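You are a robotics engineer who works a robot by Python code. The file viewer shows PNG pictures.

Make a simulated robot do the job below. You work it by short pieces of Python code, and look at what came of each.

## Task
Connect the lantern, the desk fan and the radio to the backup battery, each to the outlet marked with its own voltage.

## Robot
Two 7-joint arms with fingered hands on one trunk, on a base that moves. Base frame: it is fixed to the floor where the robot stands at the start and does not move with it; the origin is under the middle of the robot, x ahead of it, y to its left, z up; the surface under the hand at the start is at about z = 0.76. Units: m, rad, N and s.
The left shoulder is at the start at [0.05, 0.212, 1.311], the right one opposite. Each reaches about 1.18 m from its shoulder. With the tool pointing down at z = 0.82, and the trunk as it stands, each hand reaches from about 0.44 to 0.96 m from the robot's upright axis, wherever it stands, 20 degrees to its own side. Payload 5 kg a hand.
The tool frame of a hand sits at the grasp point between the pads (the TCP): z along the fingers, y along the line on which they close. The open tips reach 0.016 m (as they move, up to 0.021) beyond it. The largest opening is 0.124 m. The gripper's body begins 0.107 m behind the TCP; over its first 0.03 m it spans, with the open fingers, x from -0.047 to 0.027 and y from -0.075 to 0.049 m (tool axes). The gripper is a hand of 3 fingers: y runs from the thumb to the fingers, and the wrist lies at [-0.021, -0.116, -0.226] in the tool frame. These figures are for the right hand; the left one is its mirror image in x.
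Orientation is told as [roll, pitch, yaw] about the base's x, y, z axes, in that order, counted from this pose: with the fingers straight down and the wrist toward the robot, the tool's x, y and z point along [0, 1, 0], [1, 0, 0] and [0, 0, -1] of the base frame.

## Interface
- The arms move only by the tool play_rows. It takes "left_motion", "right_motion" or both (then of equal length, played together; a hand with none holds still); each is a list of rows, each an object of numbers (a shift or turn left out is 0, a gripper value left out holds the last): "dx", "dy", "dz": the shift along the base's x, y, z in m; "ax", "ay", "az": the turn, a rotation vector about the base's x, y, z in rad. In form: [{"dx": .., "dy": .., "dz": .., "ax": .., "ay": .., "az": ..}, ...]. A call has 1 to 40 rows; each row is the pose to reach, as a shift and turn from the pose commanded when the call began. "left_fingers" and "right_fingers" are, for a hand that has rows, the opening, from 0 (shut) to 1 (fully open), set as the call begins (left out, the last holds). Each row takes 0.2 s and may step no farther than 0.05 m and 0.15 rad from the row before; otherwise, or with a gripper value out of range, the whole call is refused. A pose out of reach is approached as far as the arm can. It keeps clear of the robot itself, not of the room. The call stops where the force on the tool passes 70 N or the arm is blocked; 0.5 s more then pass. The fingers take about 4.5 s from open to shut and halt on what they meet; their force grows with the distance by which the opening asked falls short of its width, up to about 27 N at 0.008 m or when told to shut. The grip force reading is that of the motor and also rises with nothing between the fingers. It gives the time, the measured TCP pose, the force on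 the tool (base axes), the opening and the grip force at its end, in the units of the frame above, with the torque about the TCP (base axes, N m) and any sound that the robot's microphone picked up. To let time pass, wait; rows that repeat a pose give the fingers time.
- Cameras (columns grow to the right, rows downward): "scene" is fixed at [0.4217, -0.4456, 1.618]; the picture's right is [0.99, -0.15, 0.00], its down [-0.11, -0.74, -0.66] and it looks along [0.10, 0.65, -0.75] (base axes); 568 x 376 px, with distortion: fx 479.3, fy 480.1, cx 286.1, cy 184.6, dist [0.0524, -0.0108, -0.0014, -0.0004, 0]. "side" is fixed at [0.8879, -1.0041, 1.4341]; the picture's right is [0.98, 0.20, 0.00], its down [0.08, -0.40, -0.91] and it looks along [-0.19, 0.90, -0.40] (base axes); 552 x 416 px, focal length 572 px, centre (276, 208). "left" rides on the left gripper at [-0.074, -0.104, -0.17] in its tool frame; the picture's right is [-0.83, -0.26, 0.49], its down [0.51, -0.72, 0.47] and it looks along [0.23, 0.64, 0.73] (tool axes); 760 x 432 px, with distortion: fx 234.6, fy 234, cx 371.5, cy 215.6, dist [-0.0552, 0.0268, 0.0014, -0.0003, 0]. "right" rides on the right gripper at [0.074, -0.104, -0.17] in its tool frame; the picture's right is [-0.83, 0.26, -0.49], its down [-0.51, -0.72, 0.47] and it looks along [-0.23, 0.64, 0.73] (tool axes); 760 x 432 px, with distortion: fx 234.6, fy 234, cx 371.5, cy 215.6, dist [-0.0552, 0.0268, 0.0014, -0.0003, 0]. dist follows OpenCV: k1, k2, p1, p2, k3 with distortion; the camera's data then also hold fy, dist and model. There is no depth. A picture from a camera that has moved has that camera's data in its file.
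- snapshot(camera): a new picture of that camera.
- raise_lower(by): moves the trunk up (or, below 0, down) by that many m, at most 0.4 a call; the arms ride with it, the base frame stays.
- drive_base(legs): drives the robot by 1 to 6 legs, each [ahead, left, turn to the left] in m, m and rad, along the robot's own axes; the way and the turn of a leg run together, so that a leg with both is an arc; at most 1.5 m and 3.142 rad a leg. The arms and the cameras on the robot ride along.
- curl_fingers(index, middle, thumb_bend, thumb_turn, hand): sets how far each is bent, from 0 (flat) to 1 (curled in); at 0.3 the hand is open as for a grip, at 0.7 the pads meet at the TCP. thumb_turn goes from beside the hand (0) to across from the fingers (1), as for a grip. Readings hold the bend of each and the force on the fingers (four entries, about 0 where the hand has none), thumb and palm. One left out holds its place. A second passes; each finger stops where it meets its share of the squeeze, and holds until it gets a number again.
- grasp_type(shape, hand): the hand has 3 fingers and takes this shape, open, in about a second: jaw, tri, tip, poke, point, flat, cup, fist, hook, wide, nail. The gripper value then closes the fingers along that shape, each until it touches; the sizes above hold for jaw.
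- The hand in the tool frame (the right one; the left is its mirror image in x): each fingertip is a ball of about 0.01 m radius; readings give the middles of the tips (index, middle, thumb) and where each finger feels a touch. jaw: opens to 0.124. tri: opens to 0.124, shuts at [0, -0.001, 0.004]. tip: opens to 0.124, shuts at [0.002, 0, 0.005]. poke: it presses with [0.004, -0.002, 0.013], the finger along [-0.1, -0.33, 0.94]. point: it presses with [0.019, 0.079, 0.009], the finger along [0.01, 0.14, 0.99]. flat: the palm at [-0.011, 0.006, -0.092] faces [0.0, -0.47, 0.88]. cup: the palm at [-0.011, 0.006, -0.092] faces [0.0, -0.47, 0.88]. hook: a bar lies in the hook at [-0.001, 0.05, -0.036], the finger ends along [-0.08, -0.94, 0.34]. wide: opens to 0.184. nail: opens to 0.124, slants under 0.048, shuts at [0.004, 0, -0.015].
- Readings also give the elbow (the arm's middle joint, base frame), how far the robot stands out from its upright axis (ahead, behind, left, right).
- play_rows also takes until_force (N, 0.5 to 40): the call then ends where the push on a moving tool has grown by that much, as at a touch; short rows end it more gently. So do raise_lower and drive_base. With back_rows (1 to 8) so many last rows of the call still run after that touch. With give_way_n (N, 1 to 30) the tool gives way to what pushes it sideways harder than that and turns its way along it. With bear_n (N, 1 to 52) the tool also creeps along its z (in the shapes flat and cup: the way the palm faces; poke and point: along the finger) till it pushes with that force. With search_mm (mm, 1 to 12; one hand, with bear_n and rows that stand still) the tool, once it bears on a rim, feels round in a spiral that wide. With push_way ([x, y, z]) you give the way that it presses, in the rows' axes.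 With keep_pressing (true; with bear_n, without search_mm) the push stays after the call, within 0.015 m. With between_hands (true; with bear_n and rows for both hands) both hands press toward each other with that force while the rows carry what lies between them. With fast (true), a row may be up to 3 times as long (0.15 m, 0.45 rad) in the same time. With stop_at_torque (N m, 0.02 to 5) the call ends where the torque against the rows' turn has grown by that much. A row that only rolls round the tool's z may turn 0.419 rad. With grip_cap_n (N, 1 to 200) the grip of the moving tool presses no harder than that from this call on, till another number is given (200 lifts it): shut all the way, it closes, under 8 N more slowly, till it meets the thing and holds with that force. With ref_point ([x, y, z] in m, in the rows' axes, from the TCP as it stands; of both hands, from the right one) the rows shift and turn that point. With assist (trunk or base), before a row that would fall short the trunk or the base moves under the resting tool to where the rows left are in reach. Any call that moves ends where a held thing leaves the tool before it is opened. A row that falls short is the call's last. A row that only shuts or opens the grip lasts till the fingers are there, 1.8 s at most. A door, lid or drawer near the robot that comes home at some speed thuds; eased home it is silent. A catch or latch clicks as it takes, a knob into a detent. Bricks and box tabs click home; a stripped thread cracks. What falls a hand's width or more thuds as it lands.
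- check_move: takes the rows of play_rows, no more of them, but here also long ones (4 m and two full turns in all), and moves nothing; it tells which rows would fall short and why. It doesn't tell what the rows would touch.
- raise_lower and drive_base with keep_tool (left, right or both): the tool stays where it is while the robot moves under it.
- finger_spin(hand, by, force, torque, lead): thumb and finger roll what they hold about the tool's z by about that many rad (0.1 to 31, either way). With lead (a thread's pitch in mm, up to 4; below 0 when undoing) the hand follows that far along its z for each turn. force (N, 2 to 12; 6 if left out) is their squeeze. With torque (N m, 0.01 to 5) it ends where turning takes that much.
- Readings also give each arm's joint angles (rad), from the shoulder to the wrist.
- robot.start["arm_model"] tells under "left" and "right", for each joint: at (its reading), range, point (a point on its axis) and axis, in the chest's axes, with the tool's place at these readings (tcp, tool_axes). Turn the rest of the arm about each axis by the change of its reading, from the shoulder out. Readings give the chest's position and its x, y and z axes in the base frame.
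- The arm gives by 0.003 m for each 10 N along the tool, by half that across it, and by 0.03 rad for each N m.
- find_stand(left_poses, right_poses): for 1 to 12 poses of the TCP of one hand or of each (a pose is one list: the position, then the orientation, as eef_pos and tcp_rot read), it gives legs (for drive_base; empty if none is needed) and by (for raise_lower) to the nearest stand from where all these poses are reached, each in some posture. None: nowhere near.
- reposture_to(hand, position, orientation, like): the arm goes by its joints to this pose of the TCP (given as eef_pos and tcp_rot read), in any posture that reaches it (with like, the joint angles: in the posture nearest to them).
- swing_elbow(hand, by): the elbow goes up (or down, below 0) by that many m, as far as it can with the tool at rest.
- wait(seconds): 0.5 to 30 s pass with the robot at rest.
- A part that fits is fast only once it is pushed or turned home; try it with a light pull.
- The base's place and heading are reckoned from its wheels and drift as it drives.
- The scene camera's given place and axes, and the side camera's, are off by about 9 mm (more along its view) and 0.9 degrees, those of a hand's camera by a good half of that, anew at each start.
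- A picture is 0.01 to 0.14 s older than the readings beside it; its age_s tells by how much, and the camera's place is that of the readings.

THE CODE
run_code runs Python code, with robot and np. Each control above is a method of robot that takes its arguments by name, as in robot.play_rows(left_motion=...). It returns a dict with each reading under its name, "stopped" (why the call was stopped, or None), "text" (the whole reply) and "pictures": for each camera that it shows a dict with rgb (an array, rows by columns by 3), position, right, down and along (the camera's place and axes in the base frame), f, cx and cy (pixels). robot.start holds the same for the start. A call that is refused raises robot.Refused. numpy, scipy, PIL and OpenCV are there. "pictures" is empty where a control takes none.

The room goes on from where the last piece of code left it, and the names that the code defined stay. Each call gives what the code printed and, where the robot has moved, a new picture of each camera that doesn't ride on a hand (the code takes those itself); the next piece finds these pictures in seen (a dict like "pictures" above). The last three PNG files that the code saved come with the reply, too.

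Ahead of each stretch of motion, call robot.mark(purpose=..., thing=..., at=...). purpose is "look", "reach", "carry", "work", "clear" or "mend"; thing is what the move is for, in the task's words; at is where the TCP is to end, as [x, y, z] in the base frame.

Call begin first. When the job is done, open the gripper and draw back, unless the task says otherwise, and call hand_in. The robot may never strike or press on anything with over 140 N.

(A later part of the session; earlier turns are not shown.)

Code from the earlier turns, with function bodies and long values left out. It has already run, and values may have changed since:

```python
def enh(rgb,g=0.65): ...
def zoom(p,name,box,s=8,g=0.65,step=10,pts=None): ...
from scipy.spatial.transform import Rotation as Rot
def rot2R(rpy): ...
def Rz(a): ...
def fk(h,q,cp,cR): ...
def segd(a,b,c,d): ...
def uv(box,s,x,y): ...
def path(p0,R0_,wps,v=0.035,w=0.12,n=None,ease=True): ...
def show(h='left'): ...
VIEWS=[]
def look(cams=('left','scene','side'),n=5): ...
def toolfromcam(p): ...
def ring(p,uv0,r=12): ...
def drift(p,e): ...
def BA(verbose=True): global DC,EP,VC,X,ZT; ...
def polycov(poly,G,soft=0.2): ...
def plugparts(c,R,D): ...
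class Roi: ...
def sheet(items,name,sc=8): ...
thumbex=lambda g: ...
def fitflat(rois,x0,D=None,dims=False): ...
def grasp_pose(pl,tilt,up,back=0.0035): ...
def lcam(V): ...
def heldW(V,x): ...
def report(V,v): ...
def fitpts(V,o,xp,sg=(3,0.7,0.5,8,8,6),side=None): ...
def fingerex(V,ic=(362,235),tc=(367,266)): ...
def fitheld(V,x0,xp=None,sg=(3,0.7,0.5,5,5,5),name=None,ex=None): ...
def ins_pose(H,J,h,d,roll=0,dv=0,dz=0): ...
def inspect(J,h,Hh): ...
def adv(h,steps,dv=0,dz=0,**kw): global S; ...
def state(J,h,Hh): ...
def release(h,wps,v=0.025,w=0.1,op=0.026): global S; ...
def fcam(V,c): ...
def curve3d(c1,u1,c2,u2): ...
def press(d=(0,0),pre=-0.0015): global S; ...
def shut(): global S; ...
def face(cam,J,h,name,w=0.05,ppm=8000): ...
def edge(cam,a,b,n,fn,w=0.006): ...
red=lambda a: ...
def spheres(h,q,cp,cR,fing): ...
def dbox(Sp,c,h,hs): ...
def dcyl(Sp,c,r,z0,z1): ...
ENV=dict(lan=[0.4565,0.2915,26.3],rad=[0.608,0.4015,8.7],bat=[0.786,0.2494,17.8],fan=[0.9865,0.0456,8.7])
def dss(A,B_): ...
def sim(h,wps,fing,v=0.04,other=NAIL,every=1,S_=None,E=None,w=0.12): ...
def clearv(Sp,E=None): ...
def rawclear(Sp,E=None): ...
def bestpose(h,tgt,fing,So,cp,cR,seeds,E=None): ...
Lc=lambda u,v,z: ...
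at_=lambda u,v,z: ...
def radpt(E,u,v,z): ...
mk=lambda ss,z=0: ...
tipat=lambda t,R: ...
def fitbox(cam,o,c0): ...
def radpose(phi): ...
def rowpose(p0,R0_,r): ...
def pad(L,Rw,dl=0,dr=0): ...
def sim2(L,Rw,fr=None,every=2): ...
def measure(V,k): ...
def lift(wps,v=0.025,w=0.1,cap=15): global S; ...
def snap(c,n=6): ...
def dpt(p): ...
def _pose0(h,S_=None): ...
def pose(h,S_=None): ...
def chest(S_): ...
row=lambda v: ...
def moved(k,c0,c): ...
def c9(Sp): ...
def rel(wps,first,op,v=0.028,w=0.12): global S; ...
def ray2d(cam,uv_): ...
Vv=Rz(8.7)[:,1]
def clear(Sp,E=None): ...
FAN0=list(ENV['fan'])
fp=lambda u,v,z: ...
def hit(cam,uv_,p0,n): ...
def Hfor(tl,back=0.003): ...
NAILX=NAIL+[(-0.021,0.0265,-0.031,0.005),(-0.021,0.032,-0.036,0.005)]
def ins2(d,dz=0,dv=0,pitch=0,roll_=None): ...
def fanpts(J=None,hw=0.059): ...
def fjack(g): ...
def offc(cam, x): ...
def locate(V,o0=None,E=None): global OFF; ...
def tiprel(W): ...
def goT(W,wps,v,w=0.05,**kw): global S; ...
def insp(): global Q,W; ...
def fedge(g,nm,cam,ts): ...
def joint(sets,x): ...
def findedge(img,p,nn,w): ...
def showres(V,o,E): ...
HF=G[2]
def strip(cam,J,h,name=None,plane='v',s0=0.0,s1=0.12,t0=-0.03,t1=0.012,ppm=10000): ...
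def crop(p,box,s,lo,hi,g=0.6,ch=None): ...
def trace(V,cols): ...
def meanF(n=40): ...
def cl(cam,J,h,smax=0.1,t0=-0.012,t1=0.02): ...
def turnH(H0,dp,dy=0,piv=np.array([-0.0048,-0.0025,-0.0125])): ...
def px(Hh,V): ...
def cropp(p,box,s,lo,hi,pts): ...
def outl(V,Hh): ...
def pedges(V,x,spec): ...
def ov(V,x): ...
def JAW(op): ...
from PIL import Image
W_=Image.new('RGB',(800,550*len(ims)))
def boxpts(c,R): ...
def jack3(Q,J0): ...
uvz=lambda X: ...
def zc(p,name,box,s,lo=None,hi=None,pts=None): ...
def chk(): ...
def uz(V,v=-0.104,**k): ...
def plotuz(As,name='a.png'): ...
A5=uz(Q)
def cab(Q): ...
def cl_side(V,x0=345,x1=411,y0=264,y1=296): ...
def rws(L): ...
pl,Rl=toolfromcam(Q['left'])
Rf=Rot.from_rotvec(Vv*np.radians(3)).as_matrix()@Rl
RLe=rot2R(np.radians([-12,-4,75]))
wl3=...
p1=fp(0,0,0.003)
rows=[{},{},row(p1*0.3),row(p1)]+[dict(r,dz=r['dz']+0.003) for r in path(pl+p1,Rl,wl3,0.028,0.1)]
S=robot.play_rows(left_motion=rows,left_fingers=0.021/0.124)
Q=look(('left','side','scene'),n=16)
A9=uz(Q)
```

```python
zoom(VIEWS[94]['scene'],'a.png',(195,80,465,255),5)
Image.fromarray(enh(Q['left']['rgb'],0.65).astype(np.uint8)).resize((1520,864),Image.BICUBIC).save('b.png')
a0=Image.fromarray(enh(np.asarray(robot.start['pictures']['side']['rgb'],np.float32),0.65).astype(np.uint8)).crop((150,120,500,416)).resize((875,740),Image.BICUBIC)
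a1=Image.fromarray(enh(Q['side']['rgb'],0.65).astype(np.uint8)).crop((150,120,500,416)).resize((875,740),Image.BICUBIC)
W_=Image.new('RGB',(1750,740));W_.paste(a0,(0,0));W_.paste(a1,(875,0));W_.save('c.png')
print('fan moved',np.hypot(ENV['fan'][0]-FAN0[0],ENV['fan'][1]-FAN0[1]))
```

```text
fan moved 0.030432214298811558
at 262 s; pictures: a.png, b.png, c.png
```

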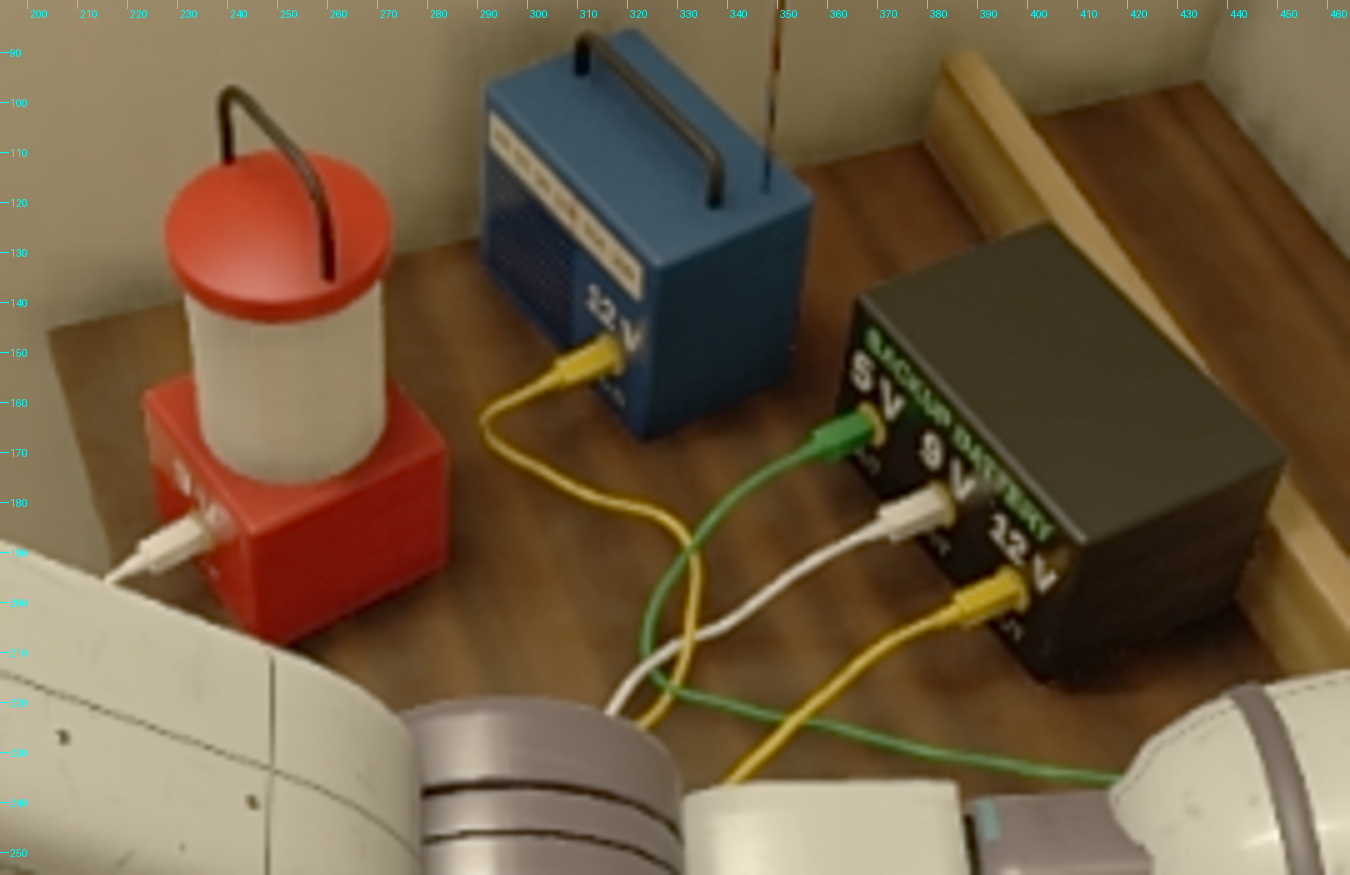

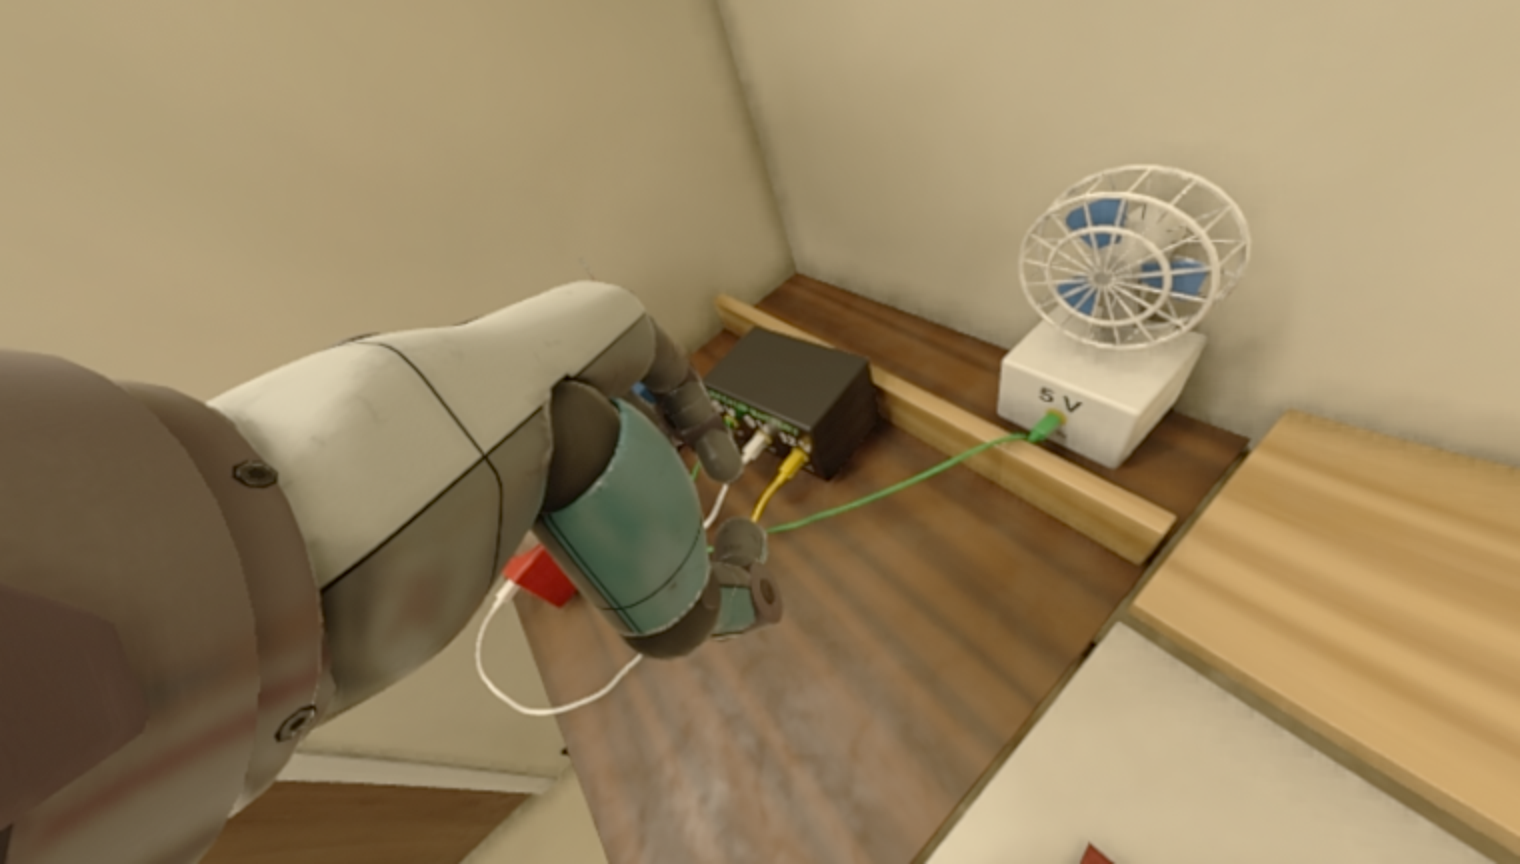

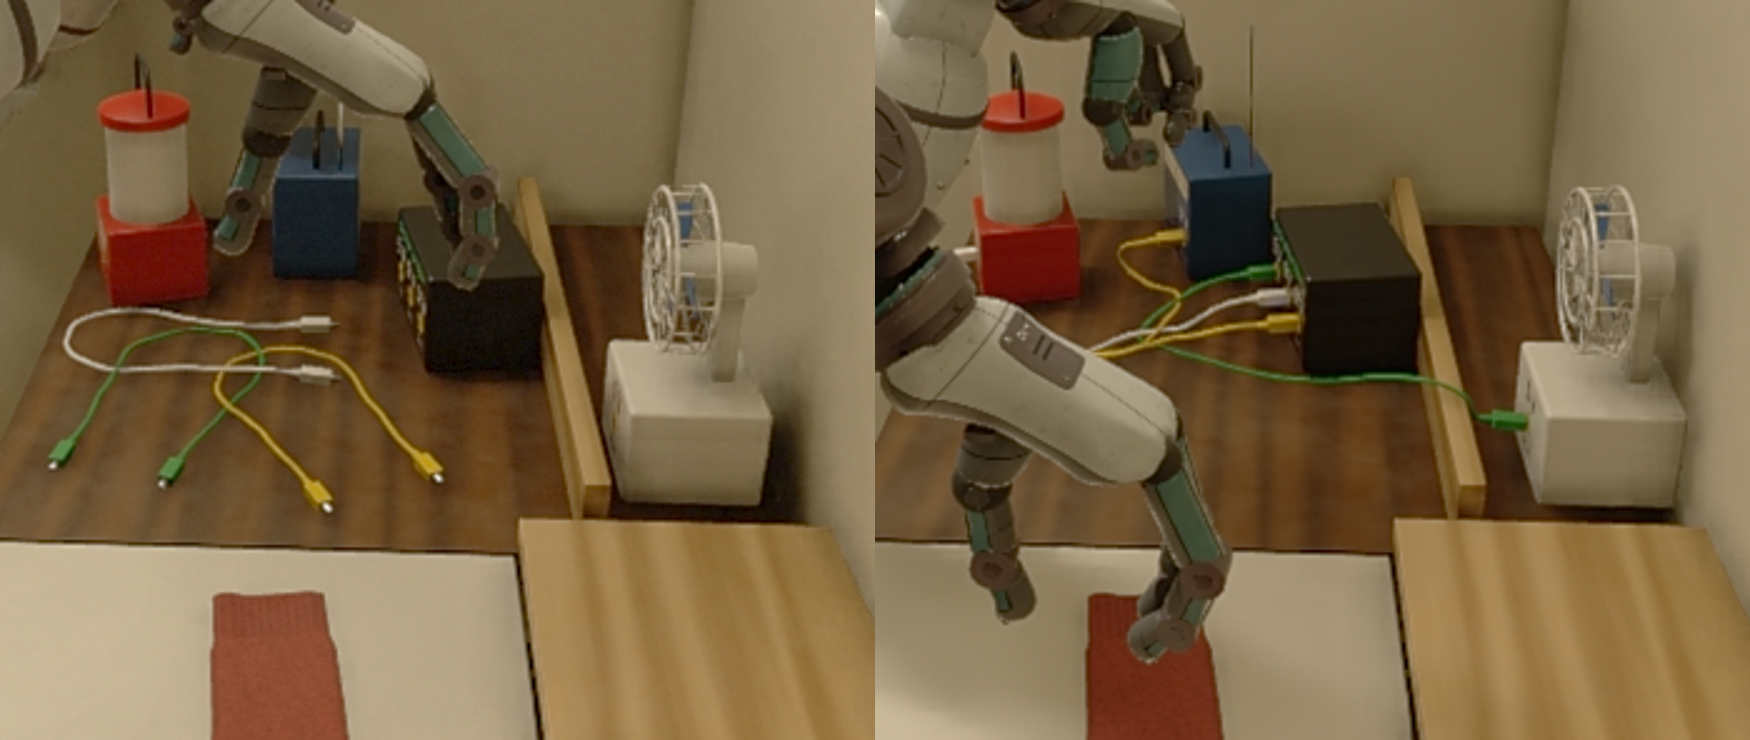

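```python
S=robot.wait(seconds=2)
Q=look(('side','scene'),n=16)
A10=uz(Q);plotuz([A9,A10]);print(S.get('heard'),np.round(np.interp([918,930,950],*A10.T)-np.interp([918,930,950],*A9.T),2))
zc(Q['side'],'b.png',(230,190,490,335),5)
```

```text
view 102
None [ 0.04 -0.02  0.05]
at 264 s; pictures: scene, side, a.png, b.png
```

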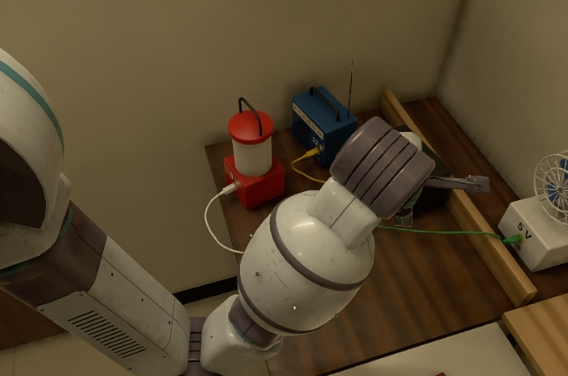

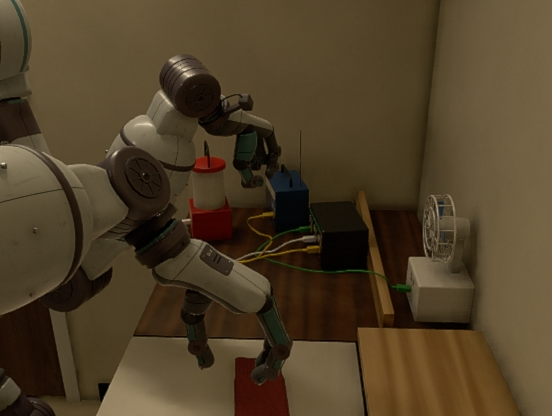

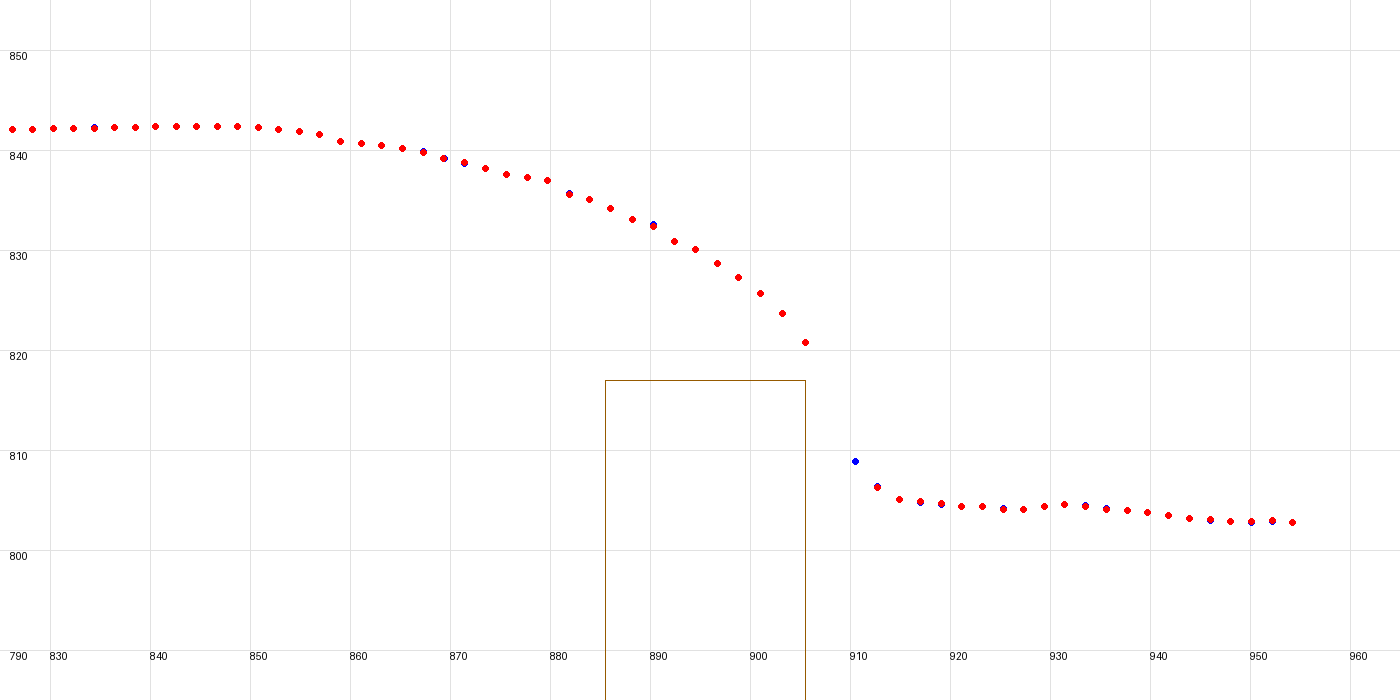

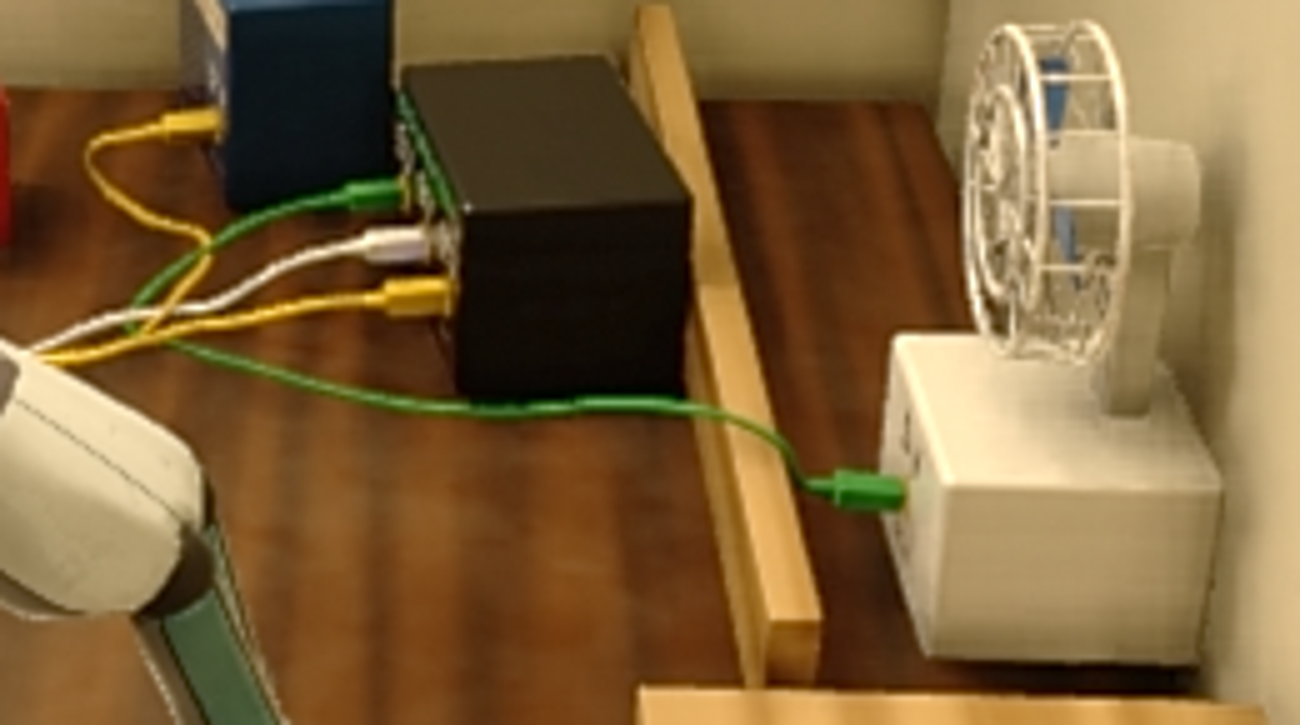

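Request:
hand_in()

```text
Handed in.
```

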